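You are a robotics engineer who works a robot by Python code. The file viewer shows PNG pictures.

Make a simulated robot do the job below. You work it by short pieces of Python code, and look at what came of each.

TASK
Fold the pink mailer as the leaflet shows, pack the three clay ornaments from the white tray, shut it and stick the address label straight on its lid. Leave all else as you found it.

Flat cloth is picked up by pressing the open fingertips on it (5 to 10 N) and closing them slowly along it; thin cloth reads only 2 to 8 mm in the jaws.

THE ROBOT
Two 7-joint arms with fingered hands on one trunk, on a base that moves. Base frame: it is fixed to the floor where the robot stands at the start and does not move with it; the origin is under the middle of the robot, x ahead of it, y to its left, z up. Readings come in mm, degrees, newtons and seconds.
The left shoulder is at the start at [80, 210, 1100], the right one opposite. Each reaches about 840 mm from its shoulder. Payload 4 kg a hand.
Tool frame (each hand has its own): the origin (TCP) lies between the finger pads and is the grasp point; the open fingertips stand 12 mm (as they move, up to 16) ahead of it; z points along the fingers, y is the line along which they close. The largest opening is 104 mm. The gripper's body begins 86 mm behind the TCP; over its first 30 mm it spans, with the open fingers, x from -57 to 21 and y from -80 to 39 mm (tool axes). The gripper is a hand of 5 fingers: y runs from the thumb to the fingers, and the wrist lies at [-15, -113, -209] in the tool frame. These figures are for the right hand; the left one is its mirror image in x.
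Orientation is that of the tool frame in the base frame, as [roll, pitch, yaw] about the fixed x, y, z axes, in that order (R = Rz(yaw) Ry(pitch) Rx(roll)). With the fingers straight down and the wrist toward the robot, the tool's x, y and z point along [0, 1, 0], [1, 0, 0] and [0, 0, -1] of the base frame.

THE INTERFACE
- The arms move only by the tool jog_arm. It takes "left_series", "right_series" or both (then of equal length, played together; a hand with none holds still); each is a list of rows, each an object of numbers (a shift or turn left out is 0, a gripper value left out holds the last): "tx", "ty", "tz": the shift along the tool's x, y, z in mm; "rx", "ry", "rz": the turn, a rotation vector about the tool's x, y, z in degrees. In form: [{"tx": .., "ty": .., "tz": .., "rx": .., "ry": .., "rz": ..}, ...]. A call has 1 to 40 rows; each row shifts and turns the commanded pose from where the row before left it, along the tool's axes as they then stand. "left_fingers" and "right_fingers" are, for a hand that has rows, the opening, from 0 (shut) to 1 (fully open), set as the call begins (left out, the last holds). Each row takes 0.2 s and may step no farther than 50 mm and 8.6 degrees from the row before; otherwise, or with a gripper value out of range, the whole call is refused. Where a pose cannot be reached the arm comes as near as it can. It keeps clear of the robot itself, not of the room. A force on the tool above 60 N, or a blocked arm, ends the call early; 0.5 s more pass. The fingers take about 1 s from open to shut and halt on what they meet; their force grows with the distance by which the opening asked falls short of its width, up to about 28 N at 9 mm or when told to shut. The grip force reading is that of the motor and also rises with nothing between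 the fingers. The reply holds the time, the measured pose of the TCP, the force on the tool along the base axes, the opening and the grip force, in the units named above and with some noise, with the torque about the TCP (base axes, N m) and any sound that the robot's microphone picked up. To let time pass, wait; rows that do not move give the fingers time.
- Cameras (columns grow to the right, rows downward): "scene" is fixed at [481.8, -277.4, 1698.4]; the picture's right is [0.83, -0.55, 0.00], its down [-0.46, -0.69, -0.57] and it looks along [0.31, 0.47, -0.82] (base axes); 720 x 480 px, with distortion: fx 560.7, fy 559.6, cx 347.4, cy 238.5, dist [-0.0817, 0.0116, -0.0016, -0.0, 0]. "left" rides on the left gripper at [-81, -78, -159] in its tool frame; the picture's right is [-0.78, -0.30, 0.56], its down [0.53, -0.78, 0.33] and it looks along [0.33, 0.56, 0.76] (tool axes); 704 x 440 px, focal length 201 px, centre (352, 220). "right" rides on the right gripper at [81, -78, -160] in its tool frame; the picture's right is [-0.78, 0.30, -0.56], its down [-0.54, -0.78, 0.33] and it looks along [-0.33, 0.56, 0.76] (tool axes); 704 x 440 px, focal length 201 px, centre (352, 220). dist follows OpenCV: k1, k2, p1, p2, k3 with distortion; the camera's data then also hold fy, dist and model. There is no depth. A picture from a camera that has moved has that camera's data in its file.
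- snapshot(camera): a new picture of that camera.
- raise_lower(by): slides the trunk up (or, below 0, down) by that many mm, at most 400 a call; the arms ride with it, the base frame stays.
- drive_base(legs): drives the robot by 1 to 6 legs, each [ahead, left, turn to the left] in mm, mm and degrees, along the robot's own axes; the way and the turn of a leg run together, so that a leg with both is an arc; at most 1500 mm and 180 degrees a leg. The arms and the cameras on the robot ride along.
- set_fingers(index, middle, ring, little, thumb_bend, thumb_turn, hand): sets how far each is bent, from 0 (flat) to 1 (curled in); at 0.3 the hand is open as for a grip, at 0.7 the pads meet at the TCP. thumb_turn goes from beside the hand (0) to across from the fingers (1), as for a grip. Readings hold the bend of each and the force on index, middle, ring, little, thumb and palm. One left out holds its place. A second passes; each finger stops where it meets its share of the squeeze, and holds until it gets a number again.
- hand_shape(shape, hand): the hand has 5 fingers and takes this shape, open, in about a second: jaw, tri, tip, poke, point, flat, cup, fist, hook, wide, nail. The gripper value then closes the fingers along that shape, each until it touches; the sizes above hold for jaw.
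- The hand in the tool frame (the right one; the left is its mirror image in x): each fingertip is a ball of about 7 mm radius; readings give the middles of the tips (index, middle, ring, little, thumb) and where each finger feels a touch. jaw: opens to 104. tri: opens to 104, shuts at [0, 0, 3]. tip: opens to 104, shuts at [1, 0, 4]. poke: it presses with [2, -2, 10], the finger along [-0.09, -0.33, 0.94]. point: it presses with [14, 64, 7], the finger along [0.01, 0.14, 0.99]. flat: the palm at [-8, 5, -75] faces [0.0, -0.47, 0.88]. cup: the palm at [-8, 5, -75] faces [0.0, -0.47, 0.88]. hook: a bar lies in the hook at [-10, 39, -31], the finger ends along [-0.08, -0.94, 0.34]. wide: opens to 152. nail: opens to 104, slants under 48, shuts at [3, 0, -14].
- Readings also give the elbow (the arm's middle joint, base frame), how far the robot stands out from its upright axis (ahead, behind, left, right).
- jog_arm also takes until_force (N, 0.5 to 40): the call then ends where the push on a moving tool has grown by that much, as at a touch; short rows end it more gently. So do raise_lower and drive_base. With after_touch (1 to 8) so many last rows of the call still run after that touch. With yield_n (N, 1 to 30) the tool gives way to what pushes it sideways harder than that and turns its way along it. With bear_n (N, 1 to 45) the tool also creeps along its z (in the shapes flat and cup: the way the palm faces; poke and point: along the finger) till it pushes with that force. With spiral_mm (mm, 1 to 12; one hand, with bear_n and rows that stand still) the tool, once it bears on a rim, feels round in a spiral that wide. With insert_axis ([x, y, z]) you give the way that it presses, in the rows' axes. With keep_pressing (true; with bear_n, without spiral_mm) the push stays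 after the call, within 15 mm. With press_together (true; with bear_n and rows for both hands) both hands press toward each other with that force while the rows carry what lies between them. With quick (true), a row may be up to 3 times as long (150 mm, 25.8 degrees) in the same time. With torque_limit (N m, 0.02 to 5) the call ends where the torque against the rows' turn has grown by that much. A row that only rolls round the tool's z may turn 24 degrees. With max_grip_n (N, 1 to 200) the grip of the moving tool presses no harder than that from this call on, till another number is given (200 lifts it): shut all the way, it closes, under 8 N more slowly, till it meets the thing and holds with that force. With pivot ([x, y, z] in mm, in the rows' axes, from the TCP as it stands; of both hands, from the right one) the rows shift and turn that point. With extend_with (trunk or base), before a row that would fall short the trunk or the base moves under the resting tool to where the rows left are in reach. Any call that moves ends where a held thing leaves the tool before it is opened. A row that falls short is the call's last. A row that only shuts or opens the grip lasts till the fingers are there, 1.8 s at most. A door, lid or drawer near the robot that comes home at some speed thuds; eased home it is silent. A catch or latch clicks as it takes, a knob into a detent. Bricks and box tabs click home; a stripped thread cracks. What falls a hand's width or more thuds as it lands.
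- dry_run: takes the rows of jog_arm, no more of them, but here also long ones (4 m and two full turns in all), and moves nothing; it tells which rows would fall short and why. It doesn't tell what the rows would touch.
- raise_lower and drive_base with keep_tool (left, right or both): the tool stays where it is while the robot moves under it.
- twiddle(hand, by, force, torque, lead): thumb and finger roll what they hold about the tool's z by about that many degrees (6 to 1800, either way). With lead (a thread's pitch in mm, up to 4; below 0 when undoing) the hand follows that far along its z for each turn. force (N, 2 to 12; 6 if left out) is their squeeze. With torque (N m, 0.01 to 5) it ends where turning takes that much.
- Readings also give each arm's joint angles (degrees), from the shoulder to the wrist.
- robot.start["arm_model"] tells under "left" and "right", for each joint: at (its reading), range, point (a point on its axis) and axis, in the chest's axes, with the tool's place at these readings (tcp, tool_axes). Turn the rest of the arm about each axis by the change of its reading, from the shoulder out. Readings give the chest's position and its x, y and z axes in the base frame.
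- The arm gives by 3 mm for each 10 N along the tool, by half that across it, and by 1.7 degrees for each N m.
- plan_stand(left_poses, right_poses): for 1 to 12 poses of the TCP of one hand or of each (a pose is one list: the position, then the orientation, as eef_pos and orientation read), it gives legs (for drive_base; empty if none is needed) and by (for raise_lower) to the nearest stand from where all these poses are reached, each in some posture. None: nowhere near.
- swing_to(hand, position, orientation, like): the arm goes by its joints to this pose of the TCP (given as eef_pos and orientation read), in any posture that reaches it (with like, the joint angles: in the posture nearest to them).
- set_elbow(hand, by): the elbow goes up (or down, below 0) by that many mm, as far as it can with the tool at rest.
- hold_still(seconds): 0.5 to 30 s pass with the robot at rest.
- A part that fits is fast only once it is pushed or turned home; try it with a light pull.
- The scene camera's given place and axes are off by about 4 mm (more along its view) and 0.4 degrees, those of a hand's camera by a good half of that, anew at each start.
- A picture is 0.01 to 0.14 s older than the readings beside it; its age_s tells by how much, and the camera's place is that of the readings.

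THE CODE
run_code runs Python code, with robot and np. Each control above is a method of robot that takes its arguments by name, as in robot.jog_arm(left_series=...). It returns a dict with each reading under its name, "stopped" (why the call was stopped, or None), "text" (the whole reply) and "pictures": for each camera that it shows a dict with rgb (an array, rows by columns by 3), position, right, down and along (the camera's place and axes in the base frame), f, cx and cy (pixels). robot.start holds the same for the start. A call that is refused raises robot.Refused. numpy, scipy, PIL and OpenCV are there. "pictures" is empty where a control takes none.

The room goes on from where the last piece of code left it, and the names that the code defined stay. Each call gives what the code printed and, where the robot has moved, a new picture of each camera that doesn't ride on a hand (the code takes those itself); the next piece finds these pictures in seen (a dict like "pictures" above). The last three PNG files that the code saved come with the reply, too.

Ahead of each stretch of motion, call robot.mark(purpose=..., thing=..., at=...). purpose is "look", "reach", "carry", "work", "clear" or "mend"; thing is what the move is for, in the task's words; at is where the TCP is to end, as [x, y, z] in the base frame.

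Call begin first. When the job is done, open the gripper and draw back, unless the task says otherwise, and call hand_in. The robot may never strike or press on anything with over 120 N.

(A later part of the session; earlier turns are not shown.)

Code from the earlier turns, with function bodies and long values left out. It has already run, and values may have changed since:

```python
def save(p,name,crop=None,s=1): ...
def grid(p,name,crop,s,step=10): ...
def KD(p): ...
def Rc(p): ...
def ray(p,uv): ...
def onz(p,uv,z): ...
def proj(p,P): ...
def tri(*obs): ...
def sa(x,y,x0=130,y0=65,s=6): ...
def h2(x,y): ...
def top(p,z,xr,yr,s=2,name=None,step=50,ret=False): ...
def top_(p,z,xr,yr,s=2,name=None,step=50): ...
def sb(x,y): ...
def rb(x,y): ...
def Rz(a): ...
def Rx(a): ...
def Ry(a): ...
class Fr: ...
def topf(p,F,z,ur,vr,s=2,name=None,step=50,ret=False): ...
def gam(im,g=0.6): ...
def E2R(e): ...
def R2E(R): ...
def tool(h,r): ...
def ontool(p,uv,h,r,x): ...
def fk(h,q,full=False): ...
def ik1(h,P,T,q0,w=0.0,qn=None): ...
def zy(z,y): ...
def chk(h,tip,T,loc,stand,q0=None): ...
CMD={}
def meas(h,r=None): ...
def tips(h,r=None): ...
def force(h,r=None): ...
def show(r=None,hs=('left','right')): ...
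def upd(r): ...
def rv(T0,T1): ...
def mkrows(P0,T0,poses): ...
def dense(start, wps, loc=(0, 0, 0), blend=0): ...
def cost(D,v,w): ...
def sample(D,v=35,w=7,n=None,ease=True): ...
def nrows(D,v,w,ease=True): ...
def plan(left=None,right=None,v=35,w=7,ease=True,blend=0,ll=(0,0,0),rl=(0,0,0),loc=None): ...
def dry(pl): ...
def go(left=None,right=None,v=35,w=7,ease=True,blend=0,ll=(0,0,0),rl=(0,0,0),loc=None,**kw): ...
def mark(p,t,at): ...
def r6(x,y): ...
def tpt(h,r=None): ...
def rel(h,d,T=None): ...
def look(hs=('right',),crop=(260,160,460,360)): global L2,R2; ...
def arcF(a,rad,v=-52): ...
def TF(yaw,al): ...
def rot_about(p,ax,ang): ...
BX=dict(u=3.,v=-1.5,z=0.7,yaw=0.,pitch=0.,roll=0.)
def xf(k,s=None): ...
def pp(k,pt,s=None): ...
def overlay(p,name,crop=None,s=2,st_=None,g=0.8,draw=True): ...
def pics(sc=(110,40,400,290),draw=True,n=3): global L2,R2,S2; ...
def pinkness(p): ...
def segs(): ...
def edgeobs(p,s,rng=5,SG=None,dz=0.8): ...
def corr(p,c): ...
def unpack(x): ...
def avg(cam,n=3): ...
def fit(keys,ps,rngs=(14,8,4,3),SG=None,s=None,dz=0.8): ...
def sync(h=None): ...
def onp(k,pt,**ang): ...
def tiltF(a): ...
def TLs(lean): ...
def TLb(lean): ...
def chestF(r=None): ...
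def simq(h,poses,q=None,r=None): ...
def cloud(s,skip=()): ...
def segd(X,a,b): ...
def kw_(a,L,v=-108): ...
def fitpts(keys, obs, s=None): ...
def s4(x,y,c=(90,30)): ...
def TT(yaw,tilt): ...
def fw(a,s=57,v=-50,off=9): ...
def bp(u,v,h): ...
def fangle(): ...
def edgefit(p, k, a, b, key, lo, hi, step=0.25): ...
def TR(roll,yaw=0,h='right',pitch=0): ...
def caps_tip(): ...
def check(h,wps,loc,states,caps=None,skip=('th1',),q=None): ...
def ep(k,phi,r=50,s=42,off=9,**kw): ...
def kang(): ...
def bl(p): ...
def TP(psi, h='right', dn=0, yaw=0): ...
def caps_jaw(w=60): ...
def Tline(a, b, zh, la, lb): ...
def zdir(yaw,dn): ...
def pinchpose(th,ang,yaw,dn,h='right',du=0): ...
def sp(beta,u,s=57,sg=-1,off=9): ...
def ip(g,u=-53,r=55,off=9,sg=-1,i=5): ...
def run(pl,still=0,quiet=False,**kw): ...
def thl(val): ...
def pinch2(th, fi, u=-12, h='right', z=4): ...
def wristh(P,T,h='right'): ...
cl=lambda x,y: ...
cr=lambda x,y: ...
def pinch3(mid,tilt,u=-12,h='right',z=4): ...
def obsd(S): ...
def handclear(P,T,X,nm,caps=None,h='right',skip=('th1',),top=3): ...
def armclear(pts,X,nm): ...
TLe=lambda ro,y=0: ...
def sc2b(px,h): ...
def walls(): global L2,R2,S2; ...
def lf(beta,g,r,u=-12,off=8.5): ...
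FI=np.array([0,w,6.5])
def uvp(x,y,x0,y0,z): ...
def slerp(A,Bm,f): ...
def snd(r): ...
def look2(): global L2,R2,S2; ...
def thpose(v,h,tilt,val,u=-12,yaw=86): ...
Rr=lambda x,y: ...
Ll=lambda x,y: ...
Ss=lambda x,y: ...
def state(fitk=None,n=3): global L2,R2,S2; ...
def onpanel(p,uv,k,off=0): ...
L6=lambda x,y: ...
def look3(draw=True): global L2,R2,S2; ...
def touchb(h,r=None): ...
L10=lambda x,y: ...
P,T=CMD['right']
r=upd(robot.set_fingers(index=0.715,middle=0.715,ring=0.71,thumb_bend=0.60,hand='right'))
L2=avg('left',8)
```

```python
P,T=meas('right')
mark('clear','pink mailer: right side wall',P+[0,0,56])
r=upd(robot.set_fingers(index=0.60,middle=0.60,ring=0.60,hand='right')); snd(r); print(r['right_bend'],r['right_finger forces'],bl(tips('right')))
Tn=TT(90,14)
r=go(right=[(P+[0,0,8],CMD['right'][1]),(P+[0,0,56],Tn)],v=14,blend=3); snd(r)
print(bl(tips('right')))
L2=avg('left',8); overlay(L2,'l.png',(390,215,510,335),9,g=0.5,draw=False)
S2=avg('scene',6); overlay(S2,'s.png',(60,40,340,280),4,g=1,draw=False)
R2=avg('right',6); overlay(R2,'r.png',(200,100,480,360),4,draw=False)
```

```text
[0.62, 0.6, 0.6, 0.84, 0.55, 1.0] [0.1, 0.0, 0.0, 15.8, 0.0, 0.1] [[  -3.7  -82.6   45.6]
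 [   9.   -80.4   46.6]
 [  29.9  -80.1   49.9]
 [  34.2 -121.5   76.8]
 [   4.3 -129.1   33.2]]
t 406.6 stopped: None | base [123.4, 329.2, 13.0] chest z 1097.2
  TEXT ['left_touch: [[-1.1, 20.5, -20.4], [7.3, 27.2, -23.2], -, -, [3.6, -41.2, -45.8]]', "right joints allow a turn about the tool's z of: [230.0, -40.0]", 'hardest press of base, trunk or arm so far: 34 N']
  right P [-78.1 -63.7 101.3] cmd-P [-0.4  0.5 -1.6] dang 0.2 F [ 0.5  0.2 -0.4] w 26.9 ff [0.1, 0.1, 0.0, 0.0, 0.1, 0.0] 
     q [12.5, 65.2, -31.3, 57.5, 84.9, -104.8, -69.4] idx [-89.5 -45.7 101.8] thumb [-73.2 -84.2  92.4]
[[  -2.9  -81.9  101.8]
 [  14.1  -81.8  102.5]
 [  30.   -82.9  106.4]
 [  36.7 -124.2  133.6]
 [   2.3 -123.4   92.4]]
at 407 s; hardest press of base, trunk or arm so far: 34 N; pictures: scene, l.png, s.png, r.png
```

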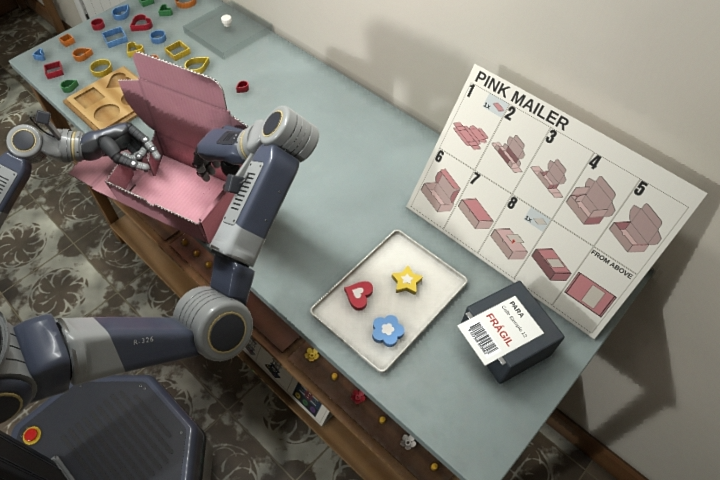

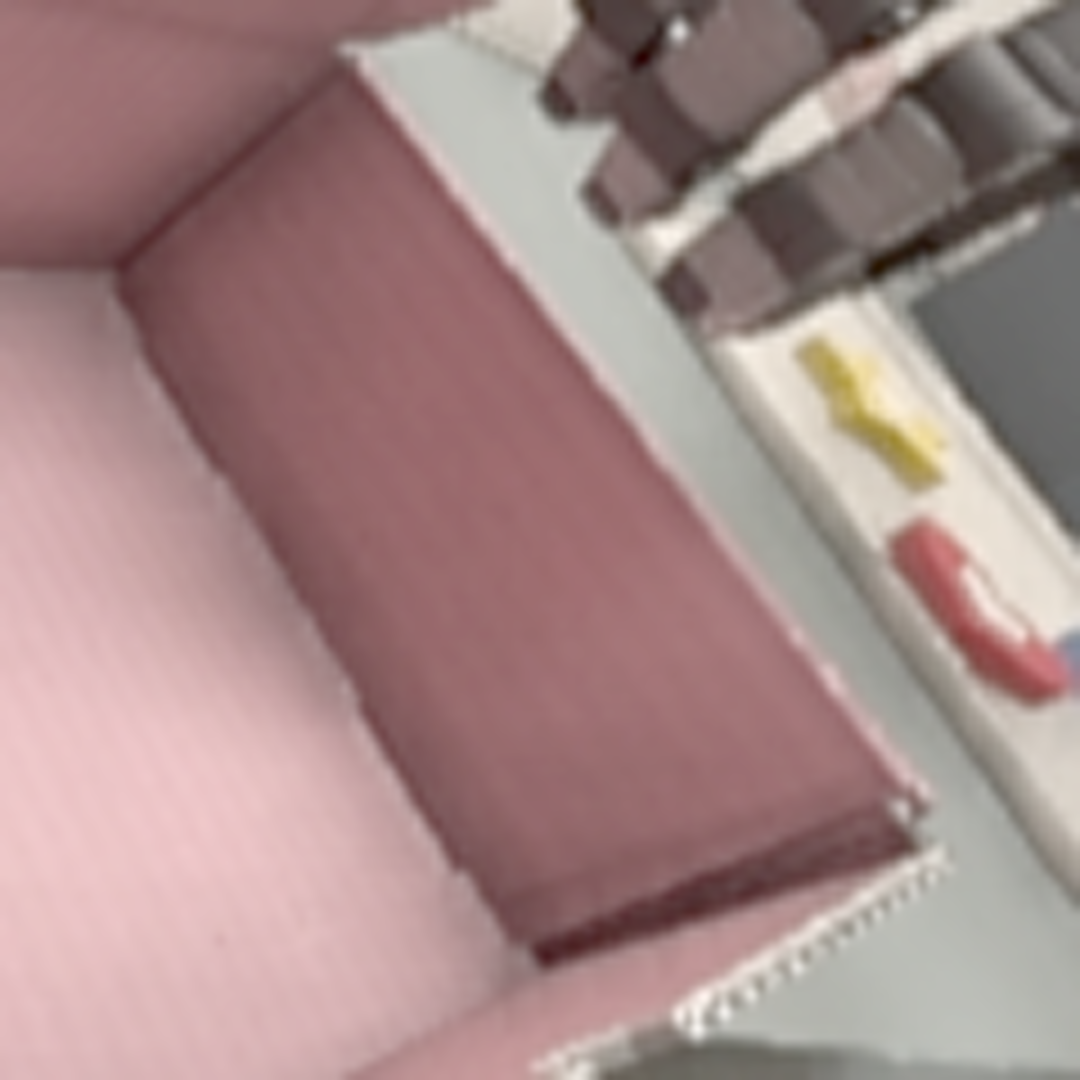

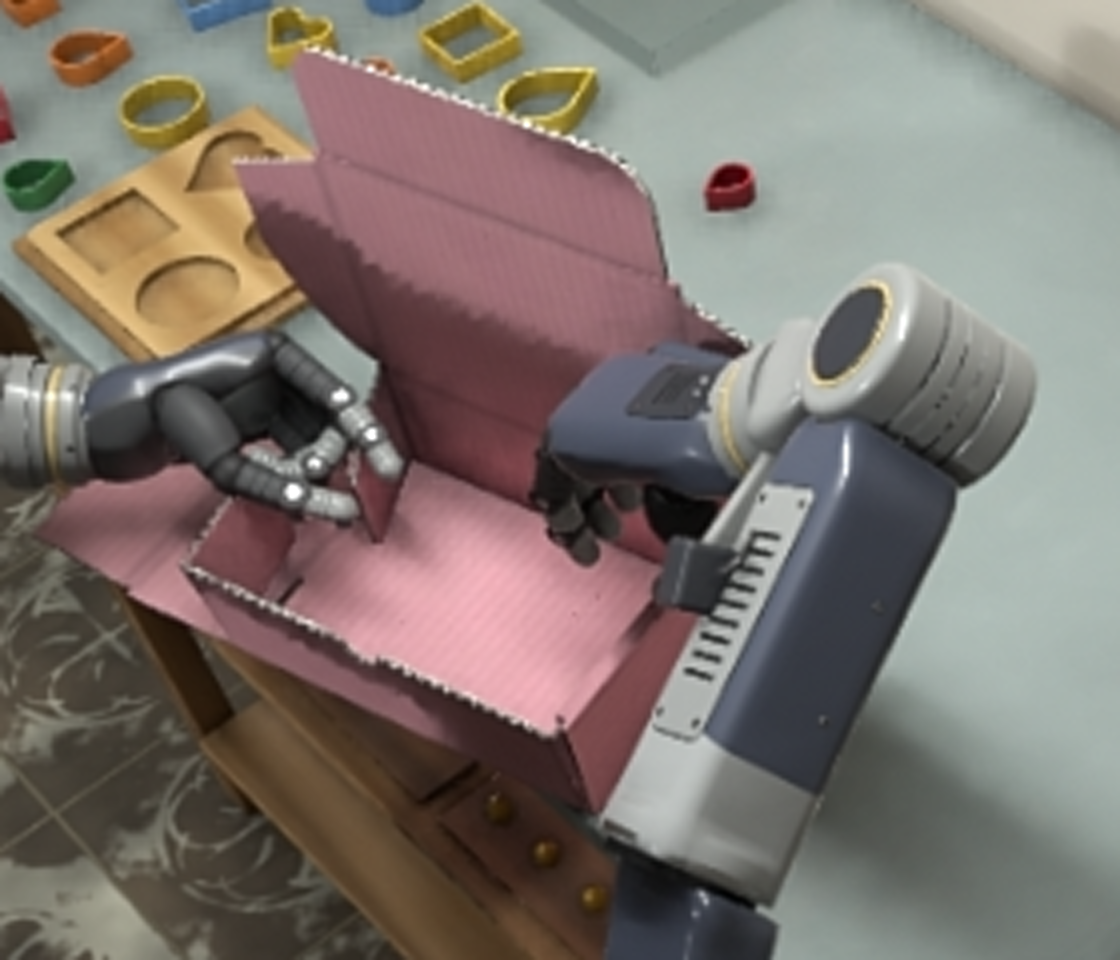

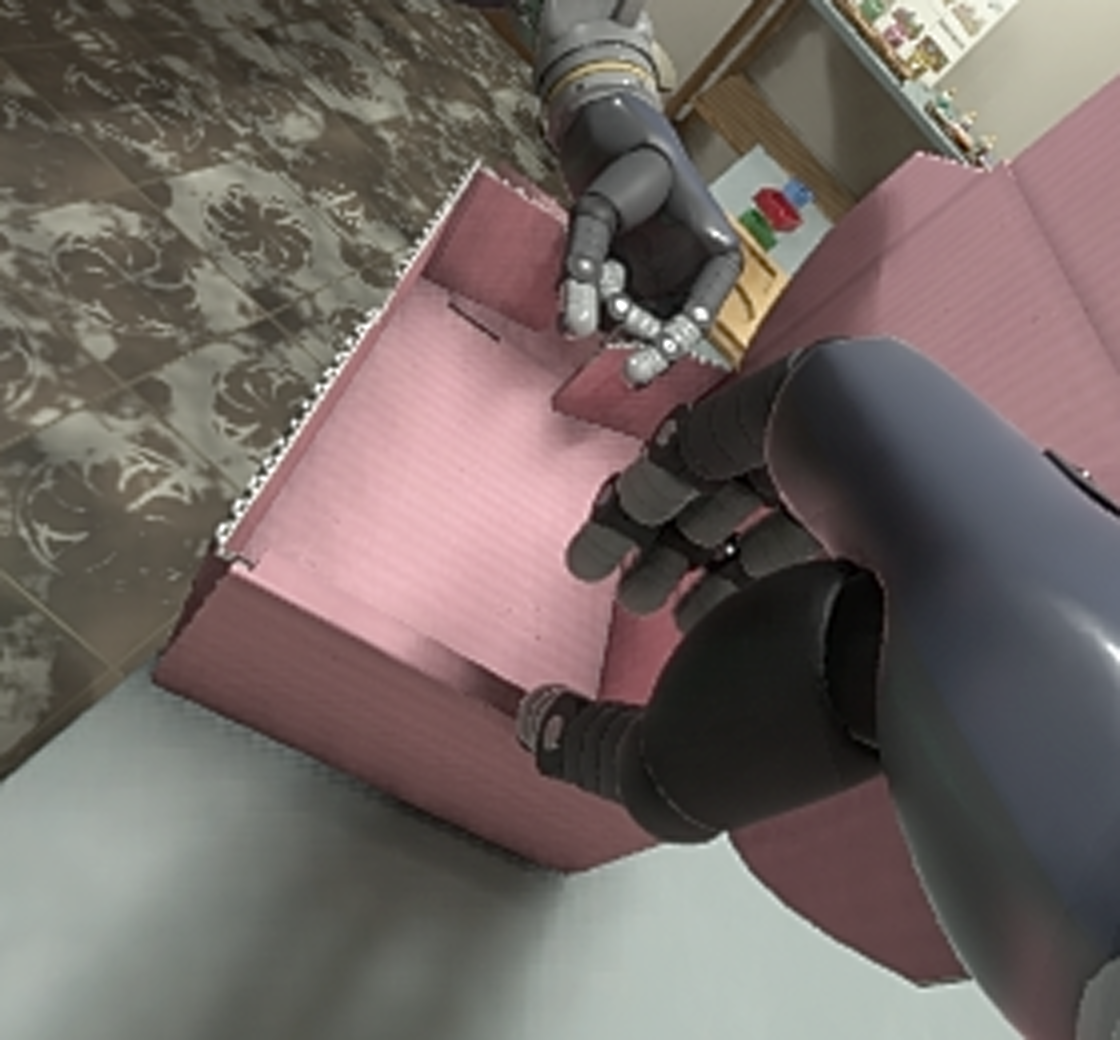

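```python
R4=lambda x,y:uvp(x,y,200,100,4)
obs=[(R2,R4(152,680),'floor',[(-73,-114,0)]),(R2,R4(566,872),'floor',[(73,-114,0)]),(R2,R4(232,566),'oR',[(-73,-183,-1)]),(R2,R4(480,162),'F',[(-140.5,110,0)]),(R2,R4(219,546),'F',[(-140.5,-110,0)]),(R2,R4(918,154),'wL',[(252,162,0)]),
(S2,Ss(184,567),'F',[(-140.5,110,0)]),(S2,Ss(550,738),'F',[(-140.5,-110,0)]),(S2,Ss(590,812),'floor',[(-73,-114,0)]),(S2,Ss(236,162),'wL',[(252,162,0)]),(S2,Ss(38,535),'iL',[(-66,256,0)]),(S2,Ss(411,460),'floor',[(70.5,110,1)])]
fitpts(['u','v','yaw','F','K','oR','oL'],obs)
BX.update(rR=90,iR=90)
ev=Rz(BX['yaw'])@np.array([0,1.,0]); eu=Rz(BX['yaw'])@np.array([1.,0,0])
wR=[(bp(-6,-60,100),TT(90,13)),(bp(-12,-24,70),TT(90,12)),(bp(-12,-20,16),TT(90,12))]
check('right',wR,(0,0,0),[{}]*3,caps=caps_jaw(13),skip=());
def caps_lit(w=26):
    c=[x for x in caps_jaw(w) if not x[0].startswith('li')]
    return c+[('li1',(-33,-13,-41),(-38,5,-37),7),('li2',(-38,5,-37),(-42,22,-48),8),('li3',(-42,22,-48),(-43,28,-88),9)]
print(FI)
P,T=meas('left'); 
wl0=[(P+T@FI+ev*8+[0,0,40],T)]
wl1=[(bp(-15,215,105),slerp(T,TT(-84,77),0.55)),(bp(-32,283,35),TT(-82,77)),(bp(-35,280,-10),TT(-82,77)),(bp(-35,249.5,-11),TT(-82,77))]
seq=[(0,0,60,77,-35,-82),(20,0,57,77,-35,-82),(45,0,48,74,-32,-83),(70,0,38,68,-26,-85),(91,0,32,62,-20,-87),(91,20,30,58,-16,-88),(91,45,28,52,-12,-89),(91,70,27,44,-10,-90),(90.5,90,27,36,-8,-90),(90.5,115,28,28,-6,-90),(90.5,135,33,20,-5,-90)]
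def mk(seq): 
    o=[];s=[]
    for b,g,r_,t,u,y in seq:
        p,st_=lf(b,g,r_,u); o.append((p,TT(y,t))); s.append(dict(st_,K=84,eFL=max(77,b),eKL=max(77,b)))
    return o,s
wl2,ss=mk(seq)
check('left',wl0+wl1+wl2,FI,[dict(K=84,eKL=77)]*5+ss,caps=caps_lit(26),skip=());
print([ (bl(p+T@(np.array([0,-26,6.5])-FI)).round(0)) for p,T in wl2[-4:]])
```

```text
fitpts {'u': -109.1, 'v': 35.0, 'yaw': 16.2, 'F': 84.3, 'K': 89.6, 'oR': 89.6, 'oL': -0.1} res [-1.1 -0.5  0.7  0.1 -0.  -0.  -0.8 -0.5 -0.4 -1.  -0.4 -0.   0.  -1.4  0.9 -1.7  2.   0.  -0.1 -0.6 -0.2  0.1  0.4 -0.9]
[-98. -24. 100.] [   9.   64.  -33.   62.   84. -102.  -65.] e0 | b2-wR 21 kn-lid 21 b3-wR 24 | wr-wR 30, wh-wR 63
[-114.    9.   70.] [  6.  59. -35.  65.  81. -97. -63.] e0 | b2-wR 27 kn-lid 27 b3-wR 28 | wr-wR 20, wh-wR 34
[-115.   12.   16.] [  6.  54. -37.  63.  78. -93. -69.] e0 | th1-floor 1 th1-tab 1 mi1-floor 6 | wh-wR 7, wr-wR 19
[ 0.  26.   6.5]
[-95. 116.  94.] [ 68.  12. -51. 112.  67. -64.  27.] e0 | ri2-eKL 1 li2-eKL 3 li1-eKL 4 | wr-iL 75, wh-iL 82
[-183.  237.  105.] [ 85.  12. -38.  91. 110. -91. -41.] e0 | th1-iL 57 li2-mould 59 th2-iL 59 | wr-iL 100, wr-tab 102
[-219.  298.   35.] [  77.   30.  -41.   51.  130. -115.  -96.] e1 | th1-iL 33 ix1-iL 35 mi1-iL 36 | wr-tab 73, wh-tab 84
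[-221.  294.  -10.] [  79.   35.  -60.   39.  139. -115. -110.] e1 | ix1-iL 17 mi1-iL 19 ri1-iL 24 | wr-tab 75, wh-tab 86
[-212.  265.  -11.] [  81.   31.  -62.   45.  138. -111. -109.] e0 | ix1-iL -1 mi1-iL 0 ri1-iL 1 | wr-tab 66, wh-tab 78
[-212.  265.   -8.] [  81.   31.  -62.   46.  138. -111. -109.] e0 | ix1-iL -3 mi1-iL -3 ri1-iL 0 | wr-tab 66, wh-tab 78
[-210.  257.   39.] [  87.   29.  -62.   59.  138. -105.  -99.] e0 | ix1-iL -1 mi1-iL 0 ri1-iL 1 | wr-tab 64, wh-tab 75
[-198.  225.   83.] [ 88.  28. -64.  73. 135. -97. -91.] e0 | ix1-iL 0 mi1-iL 1 ix2-iL 2 | wr-tab 56, wh-tab 61
[-179.  182.  106.] [ 85.  30. -65.  82. 132. -88. -85.] e0 | ix1-iL 0 mi1-iL 1 ri1-iL 5 | wh-tab 51, wr-mould 51
[-162.  144.  110.] [ 79.  33. -66.  86. 128. -81. -82.] e0 | ix1-iL 0 mi1-iL 1 ri1-iL 5 | wh-mould 43, wr-mould 47
[-154.  133.  108.] [ 76.  36. -67.  87. 127. -78. -80.] e0 | ix1-iL 0 mi1-iL 0 ri1-iL 5 | wh-mould 44, wr-mould 49
[-146.  121.  101.] [ 74.  40. -68.  88. 123. -76. -77.] e0 | ix1-iL 1 mi1-iL 2 ri1-iL 5 | wh-mould 50, wr-mould 53
[-142.  112.   90.] [ 71.  45. -69.  90. 119. -73. -72.] e0 | th1-oL 1 mi1-iL 1 ix1-iL 1 | wr-mould 63, wh-mould 66
[-139.  108.   79.] [ 69.  50. -71.  91. 115. -72. -67.] e0 | th1-oL 0 mi1-iL 1 ix1-iL 1 | wr-wL 70, wr-mould 76
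[-136.  107.   66.] [ 67.  55. -73.  93. 110. -70. -61.] e0 | ix1-iL 1 mi1-iL 1 th1-oL 2 | wr-wL 59, wr-mould 86
[-135.  107.   53.] [ 65.  60. -75.  94. 106. -70. -56.] e0 | ix1-iL 1 mi1-iL 1 ri1-iL 3 | wr-wL 49, wh-wL 81
[array([-10., 120.,  54.]), array([ -8., 121.,  49.]), array([ -6., 123.,  42.]), array([ -5., 126.,  35.])]
at 407 s; hardest press of base, trunk or arm so far: 34 N; pictures: none, as the robot has not moved
```

```python
sync('right')
wR=[(bp(-6,-70,100),TT(88,11)),(bp(-13,-28,80),TT(85,8)),(bp(-14,-22,19),TT(85,7))]
check('right',wR,(0,0,0),[dict(K=91)]*3,caps=caps_jaw(10),skip=());
mark('reach','pink mailer: hold its floor down',bp(-14,-22,14))
r=go(right=wR,v=30,blend=15,right_fingers=0.06,quiet=True); snd(r)
r=upd(robot.jog_arm(right_series=[{'tx':0}]*4,bear_n=18,keep_pressing=True)); sync('right'); show(r); snd(r)
print(bl(tips('right')))
```

```text
[-95. -34. 100.] [  10.   64.  -33.   63.   82. -102.  -63.] e0 | kn-lid 16 b2-lid 16 li3-lid 21 | wr-wR 33, wh-wR 69
[-114.    5.   80.] [  7.  60. -36.  69.  77. -97. -55.] e0 | kn-lid 22 b2-lid 23 li3-lid 27 | wr-lid 27, wh-tuck 43
[-116.   10.   19.] [  7.  54. -39.  68.  74. -92. -60.] e0 | th1-floor 5 th1-tab 6 ix1-floor 8 | wh-wR 19, wr-wR 25
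t 409.9 stopped: None | base [123.4, 329.1, 13.0] chest z 1097.8
  TEXT ['left_touch: [-, [8.4, 27.2, -22.8], -, -, [3.5, -40.8, -45.1]]', 'right_still pressing with: 18', 'right_touch: [-, -, -, -, [3.9, -12.8, 11.6]]', "right joints allow a turn about the tool's z of: [140.0, -110.0]", 'hardest press of base, trunk or arm so far: 34 N']
  left P [-120.5  108.3   55. ] cmd-P [0.9 0.7 1.6] dang 0.2 F [0.6 0.9 1.7] w 17.9 ff [0.2, 0.5, 0.1, 0.0, 1.8, 0.0] 
     q [69.6, 5.0, -51.8, 107.8, 67.0, -63.4, 17.8] idx [-106.9  104.2   60.4] thumb [-139.6   98.6   59.7]
  right P [-116.3    9.7   14.5] cmd-P [ 0.3  1.7 -5.7] dang 0.0 F [-0.7 -4.8 19.2] w 6.1 ff [0.0, 0.0, 0.0, 0.0, 19.0, 0.1] 
     q [8.4, 53.7, -40.8, 69.0, 74.3, -91.0, -60.7] idx [-124.3   19.8   12. ] thumb [-115.1   -0.2   10.2]
[[-18.9 -10.3  12. ]
 [ -1.9 -12.6  11.1]
 [ 13.4 -14.2  16.2]
 [ 30.  -14.4  28.5]
 [-15.6 -32.1  10.2]]
at 410 s; hardest press of base, trunk or arm so far: 34 N; pictures: scene
```

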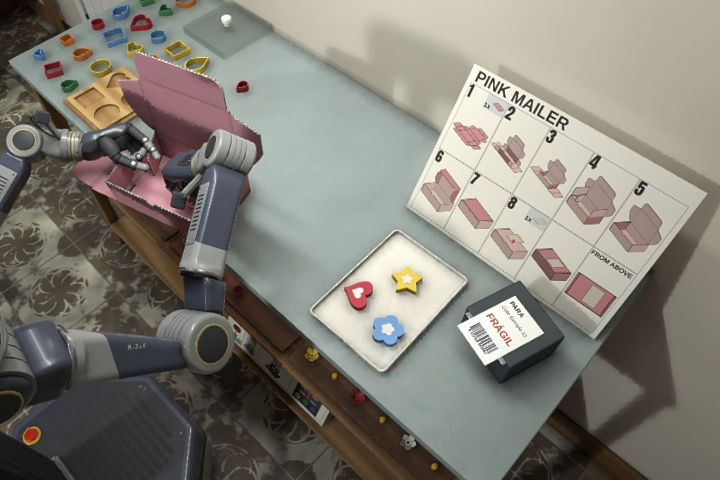

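```python
sync('left'); P,T=CMD['left']
wl=[(P+T@FI+ev*4+[0,0,20],T),(P+T@FI+ev*25+[0,0,48],T),(bp(-15,215,105),slerp(T,TT(-79,77),0.55)),(bp(-32,281,35),TT(-78,77)),(bp(-35,276,-11),TT(-78,77))]
pl=plan(left=wl,v=40,w=8,blend=20,loc=FI); dry(pl)
mark('reach','pink mailer: under the left side flap',wl[-1][0]-wl[-1][1]@FI)
r=run(pl); snd(r)
r=upd(robot.set_fingers(index=0.55,middle=0.55,ring=0.55,little=0.90,thumb_bend=0.55,thumb_turn=1.0,hand='left')); snd(r)
print(r['left_bend'],r['left_fingertips']); print(bl(tips('left'))); show(r)
pics(sc=(40,40,340,280),n=4)
```

```text
every row is in reach
left fingertips at the last pose, as now bent (base frame): [[432.0, 722.0, 798.0], [411.0, 771.0, 778.0], [411.0, 795.0, 789.0], [416.0, 806.0, 790.0], [426.0, 730.0, 766.0]]
t 410.8 stopped: stopped in row 3 (left hand): the held thing left the tool; the commanded pose is now the measured one | base [123.4, 329.2, 13.0] chest z 1097.7
  TEXT ['right_still pressing with: 18', 'right_touch: [-, -, -, -, [4.7, -13.0, 12.5]]', "left joints allow a turn about the tool's z of: [180.0, -150.0]", 'hardest press of base, trunk or arm so far: 34 N', 'stopped in row 3 (left hand): the held thing left the tool; the commanded pose is now the measured one']
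  left P [-123.   116.1   75.3] cmd-P [-102.3  184.9 -110.2] dang 83.9 F [-0.2  0.3 -0.6] w 18.1 ff [0.0, 0.0, 0.2, 0.1, 0.1, 0.0] 
     q [68.6, 7.7, -50.1, 110.0, 67.6, -64.7, 21.5] idx [-109.5  112.1   80.8] thumb [-142.1  106.5   79.9]
!! stopped: stopped in row 3 (left hand): the held thing left the tool; the commanded pose is now the measured one
  >> ['stopped in row 3 (left hand): the held thing left the tool; the commanded pose is now the measured one']
[0.55, 0.71, 0.8, 0.9, 0.56, 1.0] [[-5.9, 27.7, 3.2], [10.4, 12.3, -4.6], [26.0, -1.1, -27.3], [31.9, -15.1, -50.1], [0.3, -26.8, 2.8]]
[[ 36.2  75.6  81.1]
 [ 22.2  88.9  67.3]
 [ 10.7 116.   58.9]
 [ -2.1 140.3  59.7]
 [-17.7  80.9  72.4]]
t 412.1 stopped: None | base [123.4, 329.2, 13.0] chest z 1097.7
  TEXT ['left_touch: [-, -, [23.2, 17.1, -15.2], -, -]', 'right_still pressing with: 18', 'right_touch: [-, -, -, -, [3.9, -13.7, 11.6]]', 'hardest press of base, trunk or arm so far: 34 N']
  left P [-123.2  116.3   75. ] cmd-P [ 0.2 -0.1  0.3] dang 0.2 F [ 0.4  0.2 -0.3] w 38.9 ff [0.0, 0.0, 0.4, 0.0, 0.0, 0.0] 
     q [68.6, 7.6, -50.1, 110.0, 67.5, -64.7, 21.6] idx [-95.4 117.7  81.1] thumb [-148.6  107.7   72.4]
  right P [-116.6    9.9   15.4] cmd-P [ 0.6  1.5 -6.6] dang 0.1 F [-0.8 -2.9 18. ] w 7.1 ff [0.0, 0.0, 0.0, 0.0, 18.2, 0.1] 
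     q [8.3, 53.7, -40.8, 69.0, 74.4, -91.0, -60.6] idx [-124.6   20.    12.9] thumb [-114.6   -0.4   11.3]
at 413 s; hardest press of base, trunk or arm so far: 34 N; pictures: scene, s.png, l.png, r.png
```

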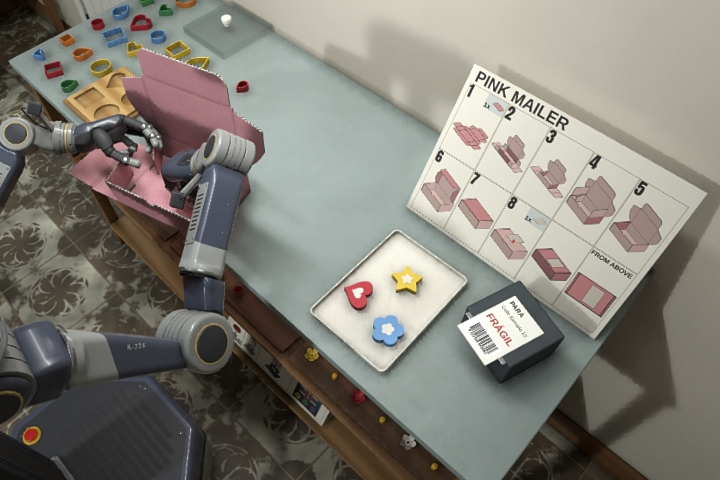

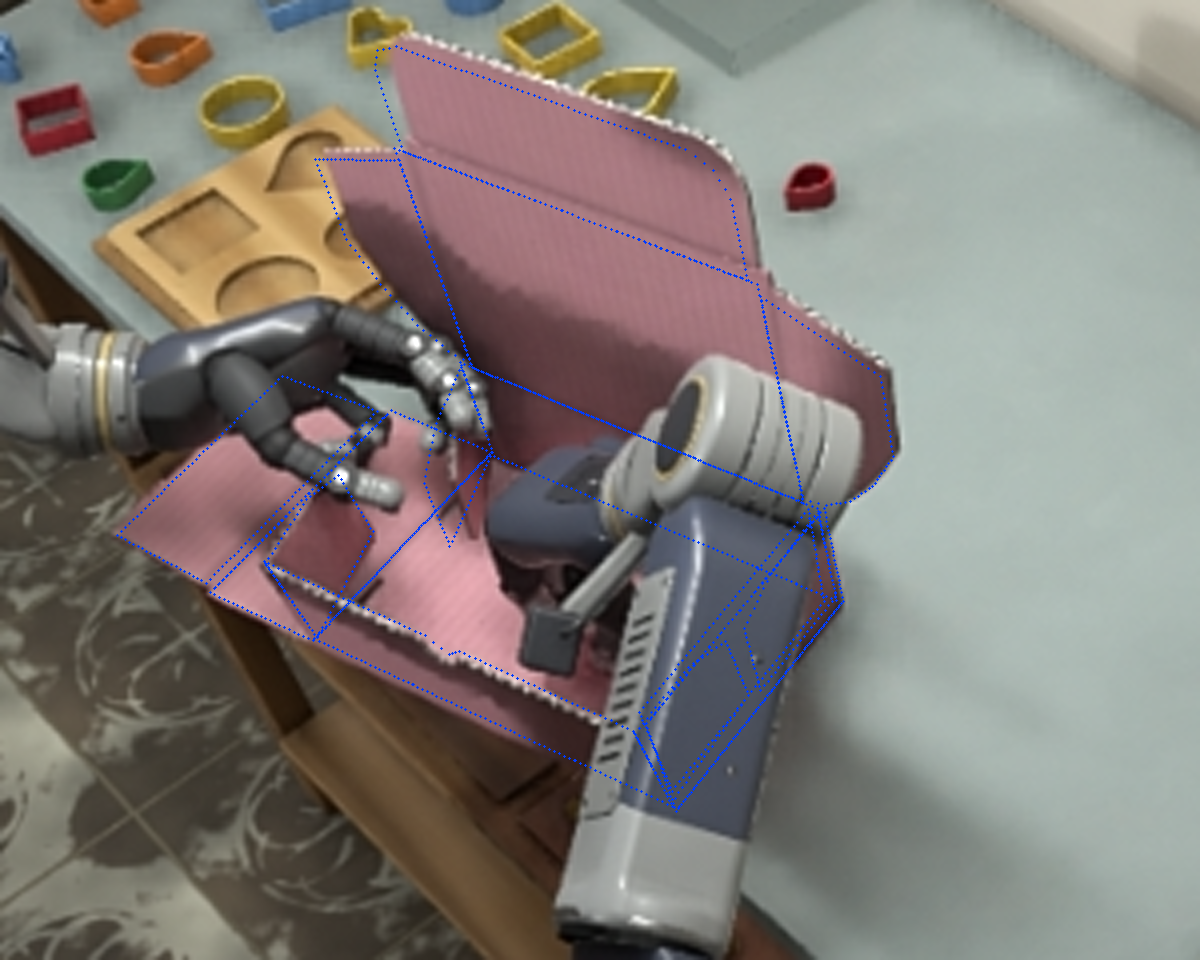

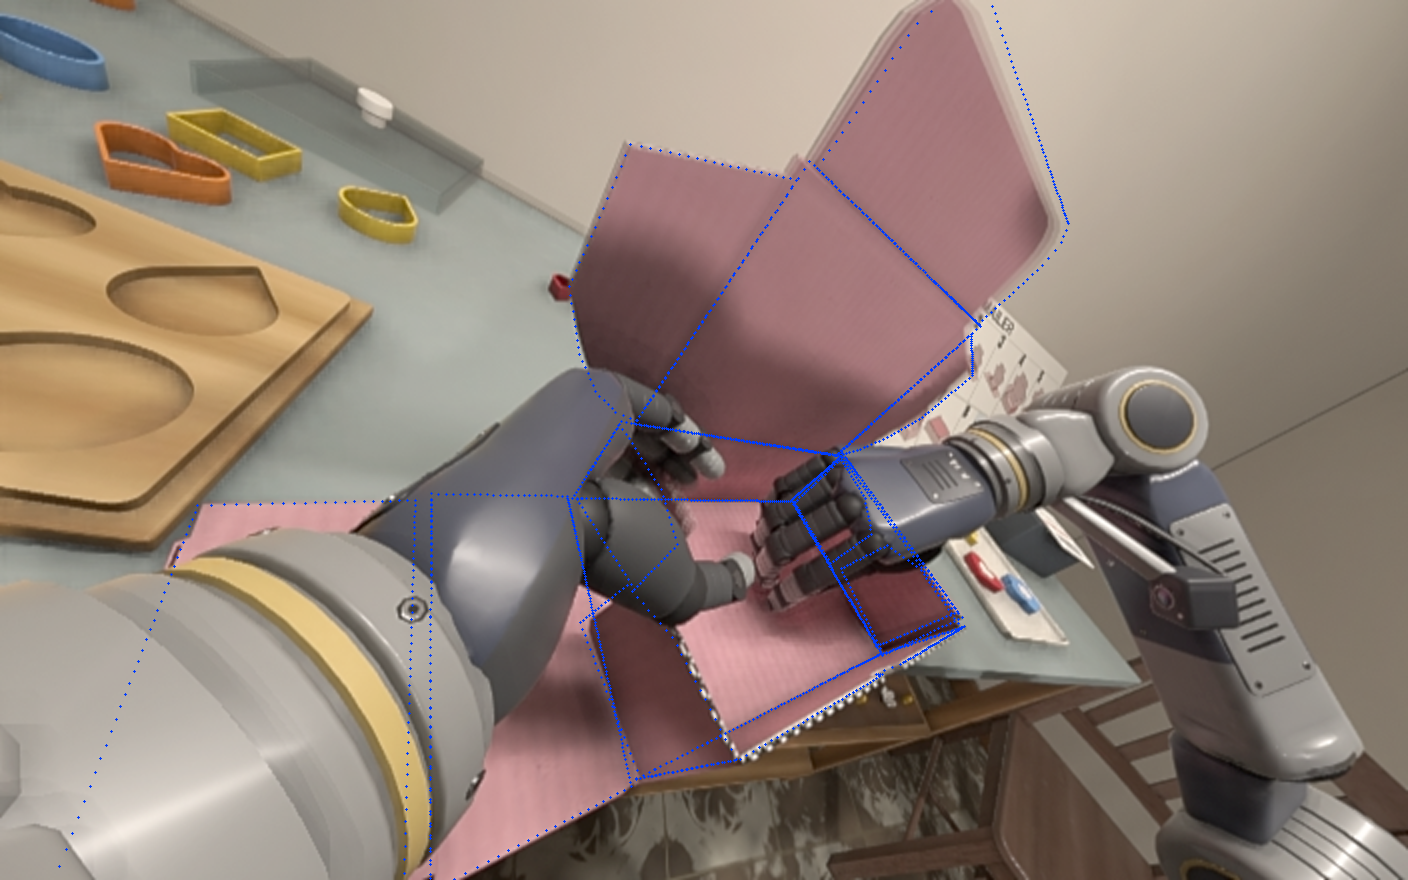

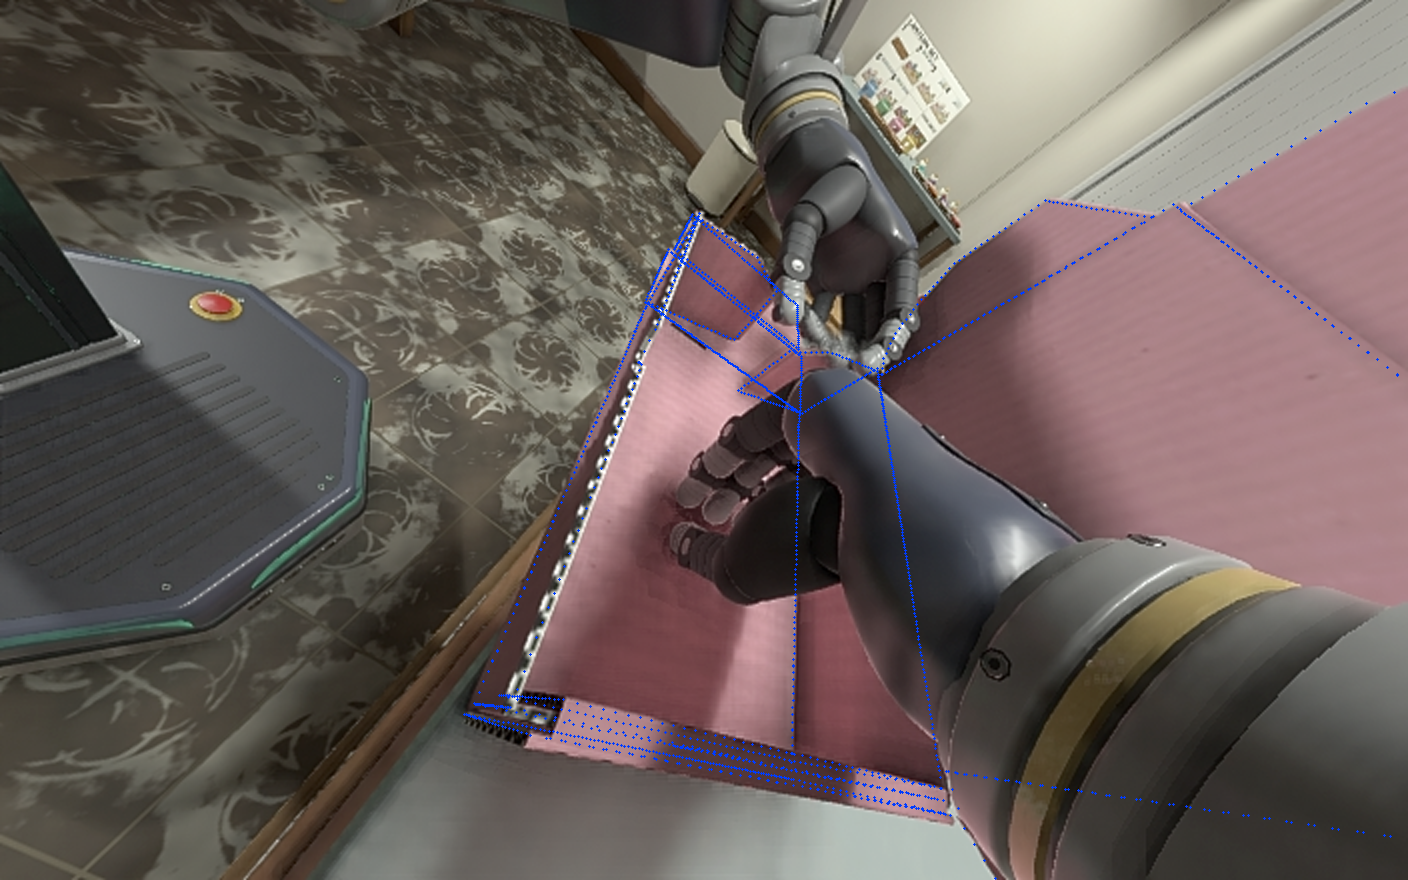

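```python
import re
def run2(pl,tries=2,**kw):
    for k in range(tries+1):
        r=run(pl,**kw)
        if not (r['stopped'] and 'held thing left' in r['stopped']) or k==tries: return r
        sync(); h=next(iter(pl)); P=CMD[h][0]
        i=int(np.argmin([np.linalg.norm(p-P)+200*np.linalg.norm(t-CMD[h][1]) for p,t in pl[h]]))
        pl={g:ps[min(i+1,len(ps)-1):] for g,ps in pl.items()}
        kw={a:b for a,b in kw.items() if not a.endswith('_fingers')}
    return r
sync('left'); P,T=CMD['left']
wl=[(P+T@FI+ev*18+[0,0,30],T),(bp(-15,215,112),slerp(T,TT(-79,77),0.55)),(bp(-32,281,35),TT(-78,77)),(bp(-35,276,-11),TT(-78,77))]
pl=plan(left=wl,v=40,w=8,blend=20,loc=FI)
r=run2(pl); snd(r)
print(r['left_bend'],r['left_fingertips']); print(bl(tips('left'))); show(r)
pics(sc=(10,40,310,280),n=4)
```

```text
t 416.2 stopped: None | base [123.4, 329.2, 13.0] chest z 1097.4
  TEXT ['right_still pressing with: 18', 'right_touch: [-, -, -, -, [3.5, -14.6, 12.2]]', "left joints allow a turn about the tool's z of: [10.0, -280.0]", 'hardest press of base, trunk or arm so far: 34 N']
  left P [-224.8  303.6  -34. ] cmd-P [-0.5 -2.5 -0.9] dang 0.5 F [ 0.5  0.1 -1.3] w 38.9 ff [0.1, 0.0, 0.1, 0.0, 0.1, 0.1] 
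     q [77.0, 27.1, -41.2, 44.8, 125.4, -115.6, -105.1] idx [-225.6  292.4   -7.8] thumb [-226.2  306.7  -60.7]
[0.55, 0.54, 0.55, 0.9, 0.57, 1.0] [[-5.9, 27.7, 3.2], [11.2, 28.2, 4.8], [28.1, 27.0, 0.4], [32.1, -14.3, -49.3], [0.3, -26.8, 2.8]]
[[-40.2 279.7  -7.8]
 [-23.1 281.5  -7.7]
 [ -7.4 289.4  -7.9]
 [-15.2 346.8 -36.6]
 [-36.8 293.6 -60.7]]
t 416.2 stopped: None | base [123.4, 329.2, 13.0] chest z 1097.4
  TEXT ['right_still pressing with: 18', 'right_touch: [-, -, -, -, [3.5, -14.6, 12.2]]', "left joints allow a turn about the tool's z of: [10.0, -280.0]", 'hardest press of base, trunk or arm so far: 34 N']
  left P [-224.8  303.6  -34. ] cmd-P [-0.5 -2.5 -0.9] dang 0.5 F [ 0.5  0.1 -1.3] w 38.9 ff [0.1, 0.0, 0.1, 0.0, 0.1, 0.1] 
     q [77.0, 27.1, -41.2, 44.8, 125.4, -115.6, -105.1] idx [-225.6  292.4   -7.8] thumb [-226.2  306.7  -60.7]
  right P [-116.8   10.4   15.8] cmd-P [ 0.8  1.  -7. ] dang 0.1 F [-0.7 -2.8 17.8] w 6.5 ff [0.1, 0.0, 0.1, 0.0, 18.0, 0.0] 
     q [8.3, 53.8, -40.8, 69.0, 74.4, -91.1, -60.5] idx [-124.8   20.5   13.3] thumb [-114.7    0.2   11.7]
at 416 s; hardest press of base, trunk or arm so far: 34 N; pictures: scene, s.png, l.png, r.png
```

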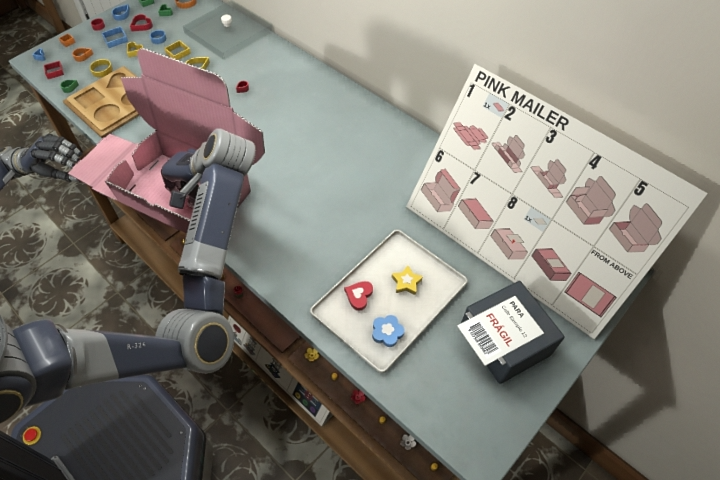

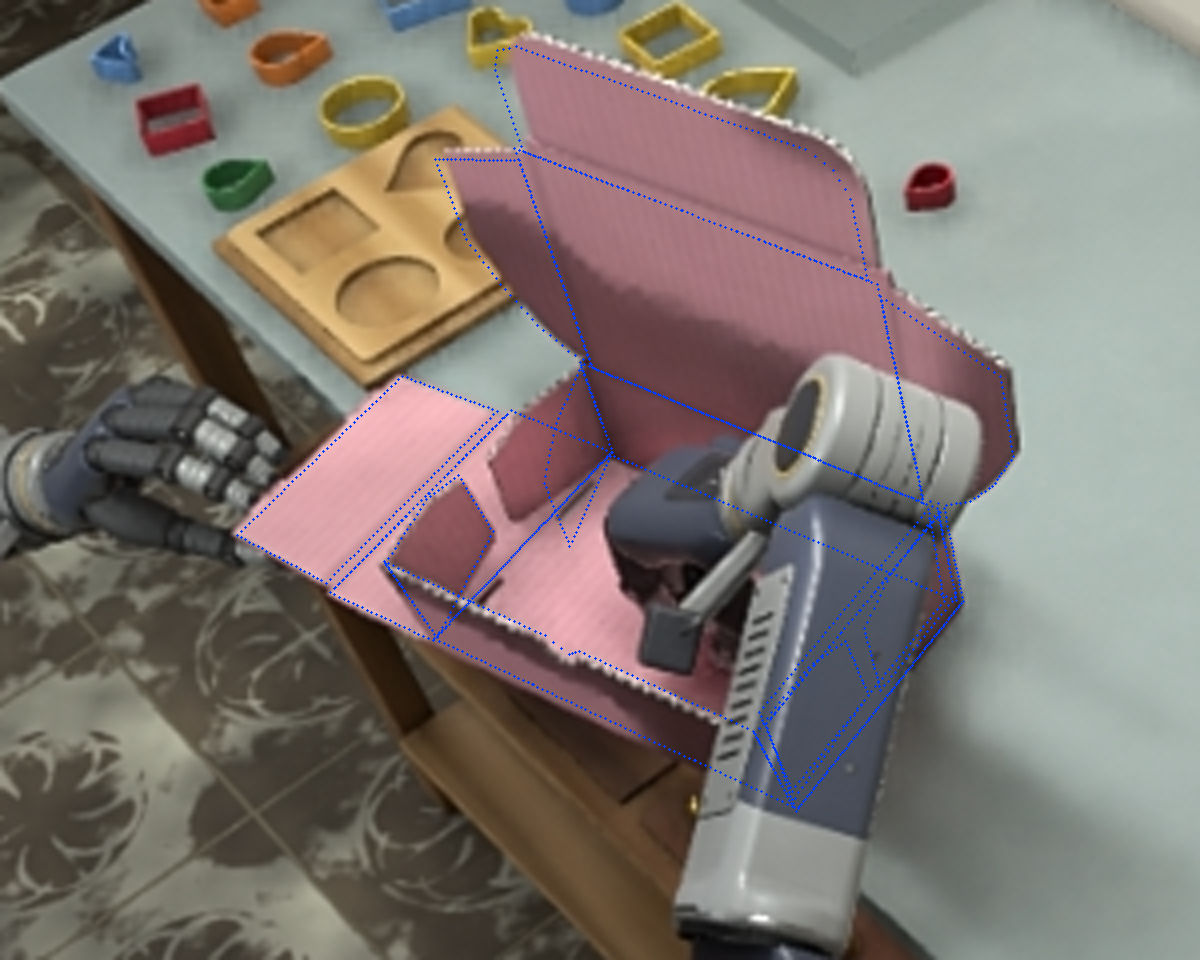

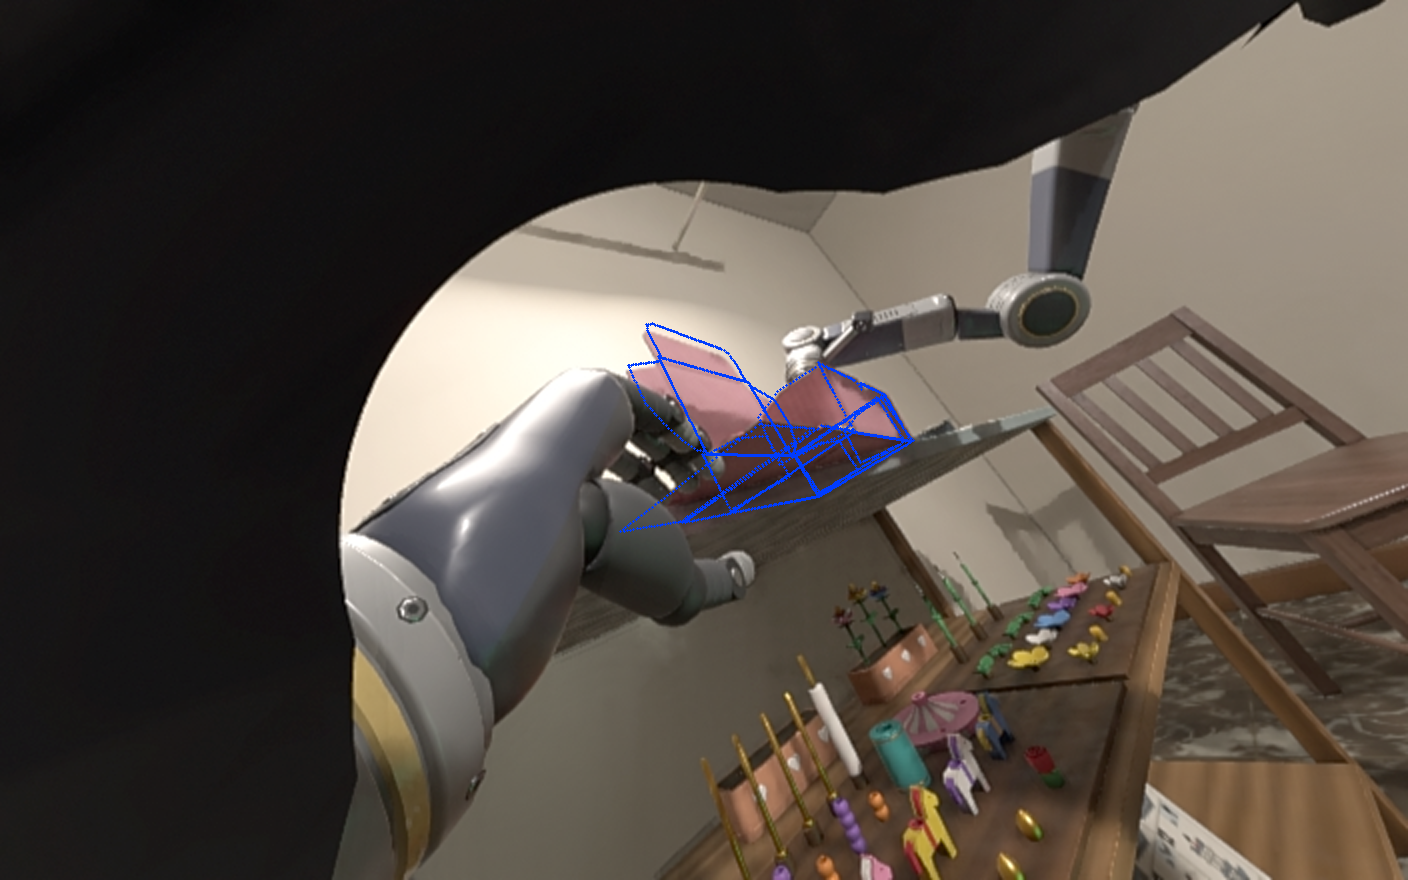

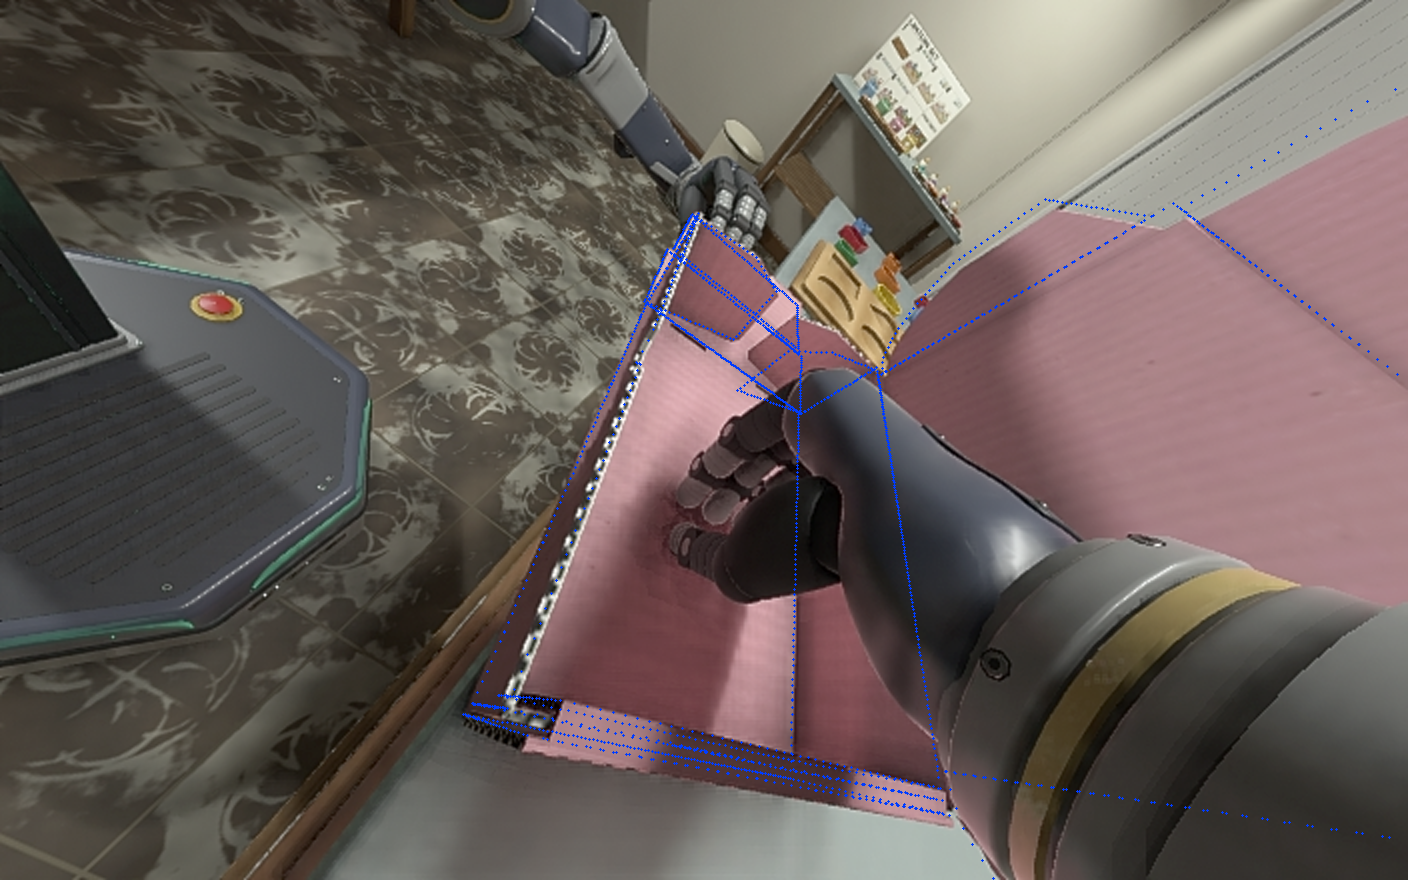

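```python
S2=avg('scene',10); R2=avg('right',8)
overlay(S2,'s.png',(90,110,200,220),10,g=0.8,draw=False)
overlay(R2,'r.png',(315,95,455,215),8,g=0.7,draw=False)
```

```text
at 416 s; hardest press of base, trunk or arm so far: 34 N; pictures: s.png, r.png
```

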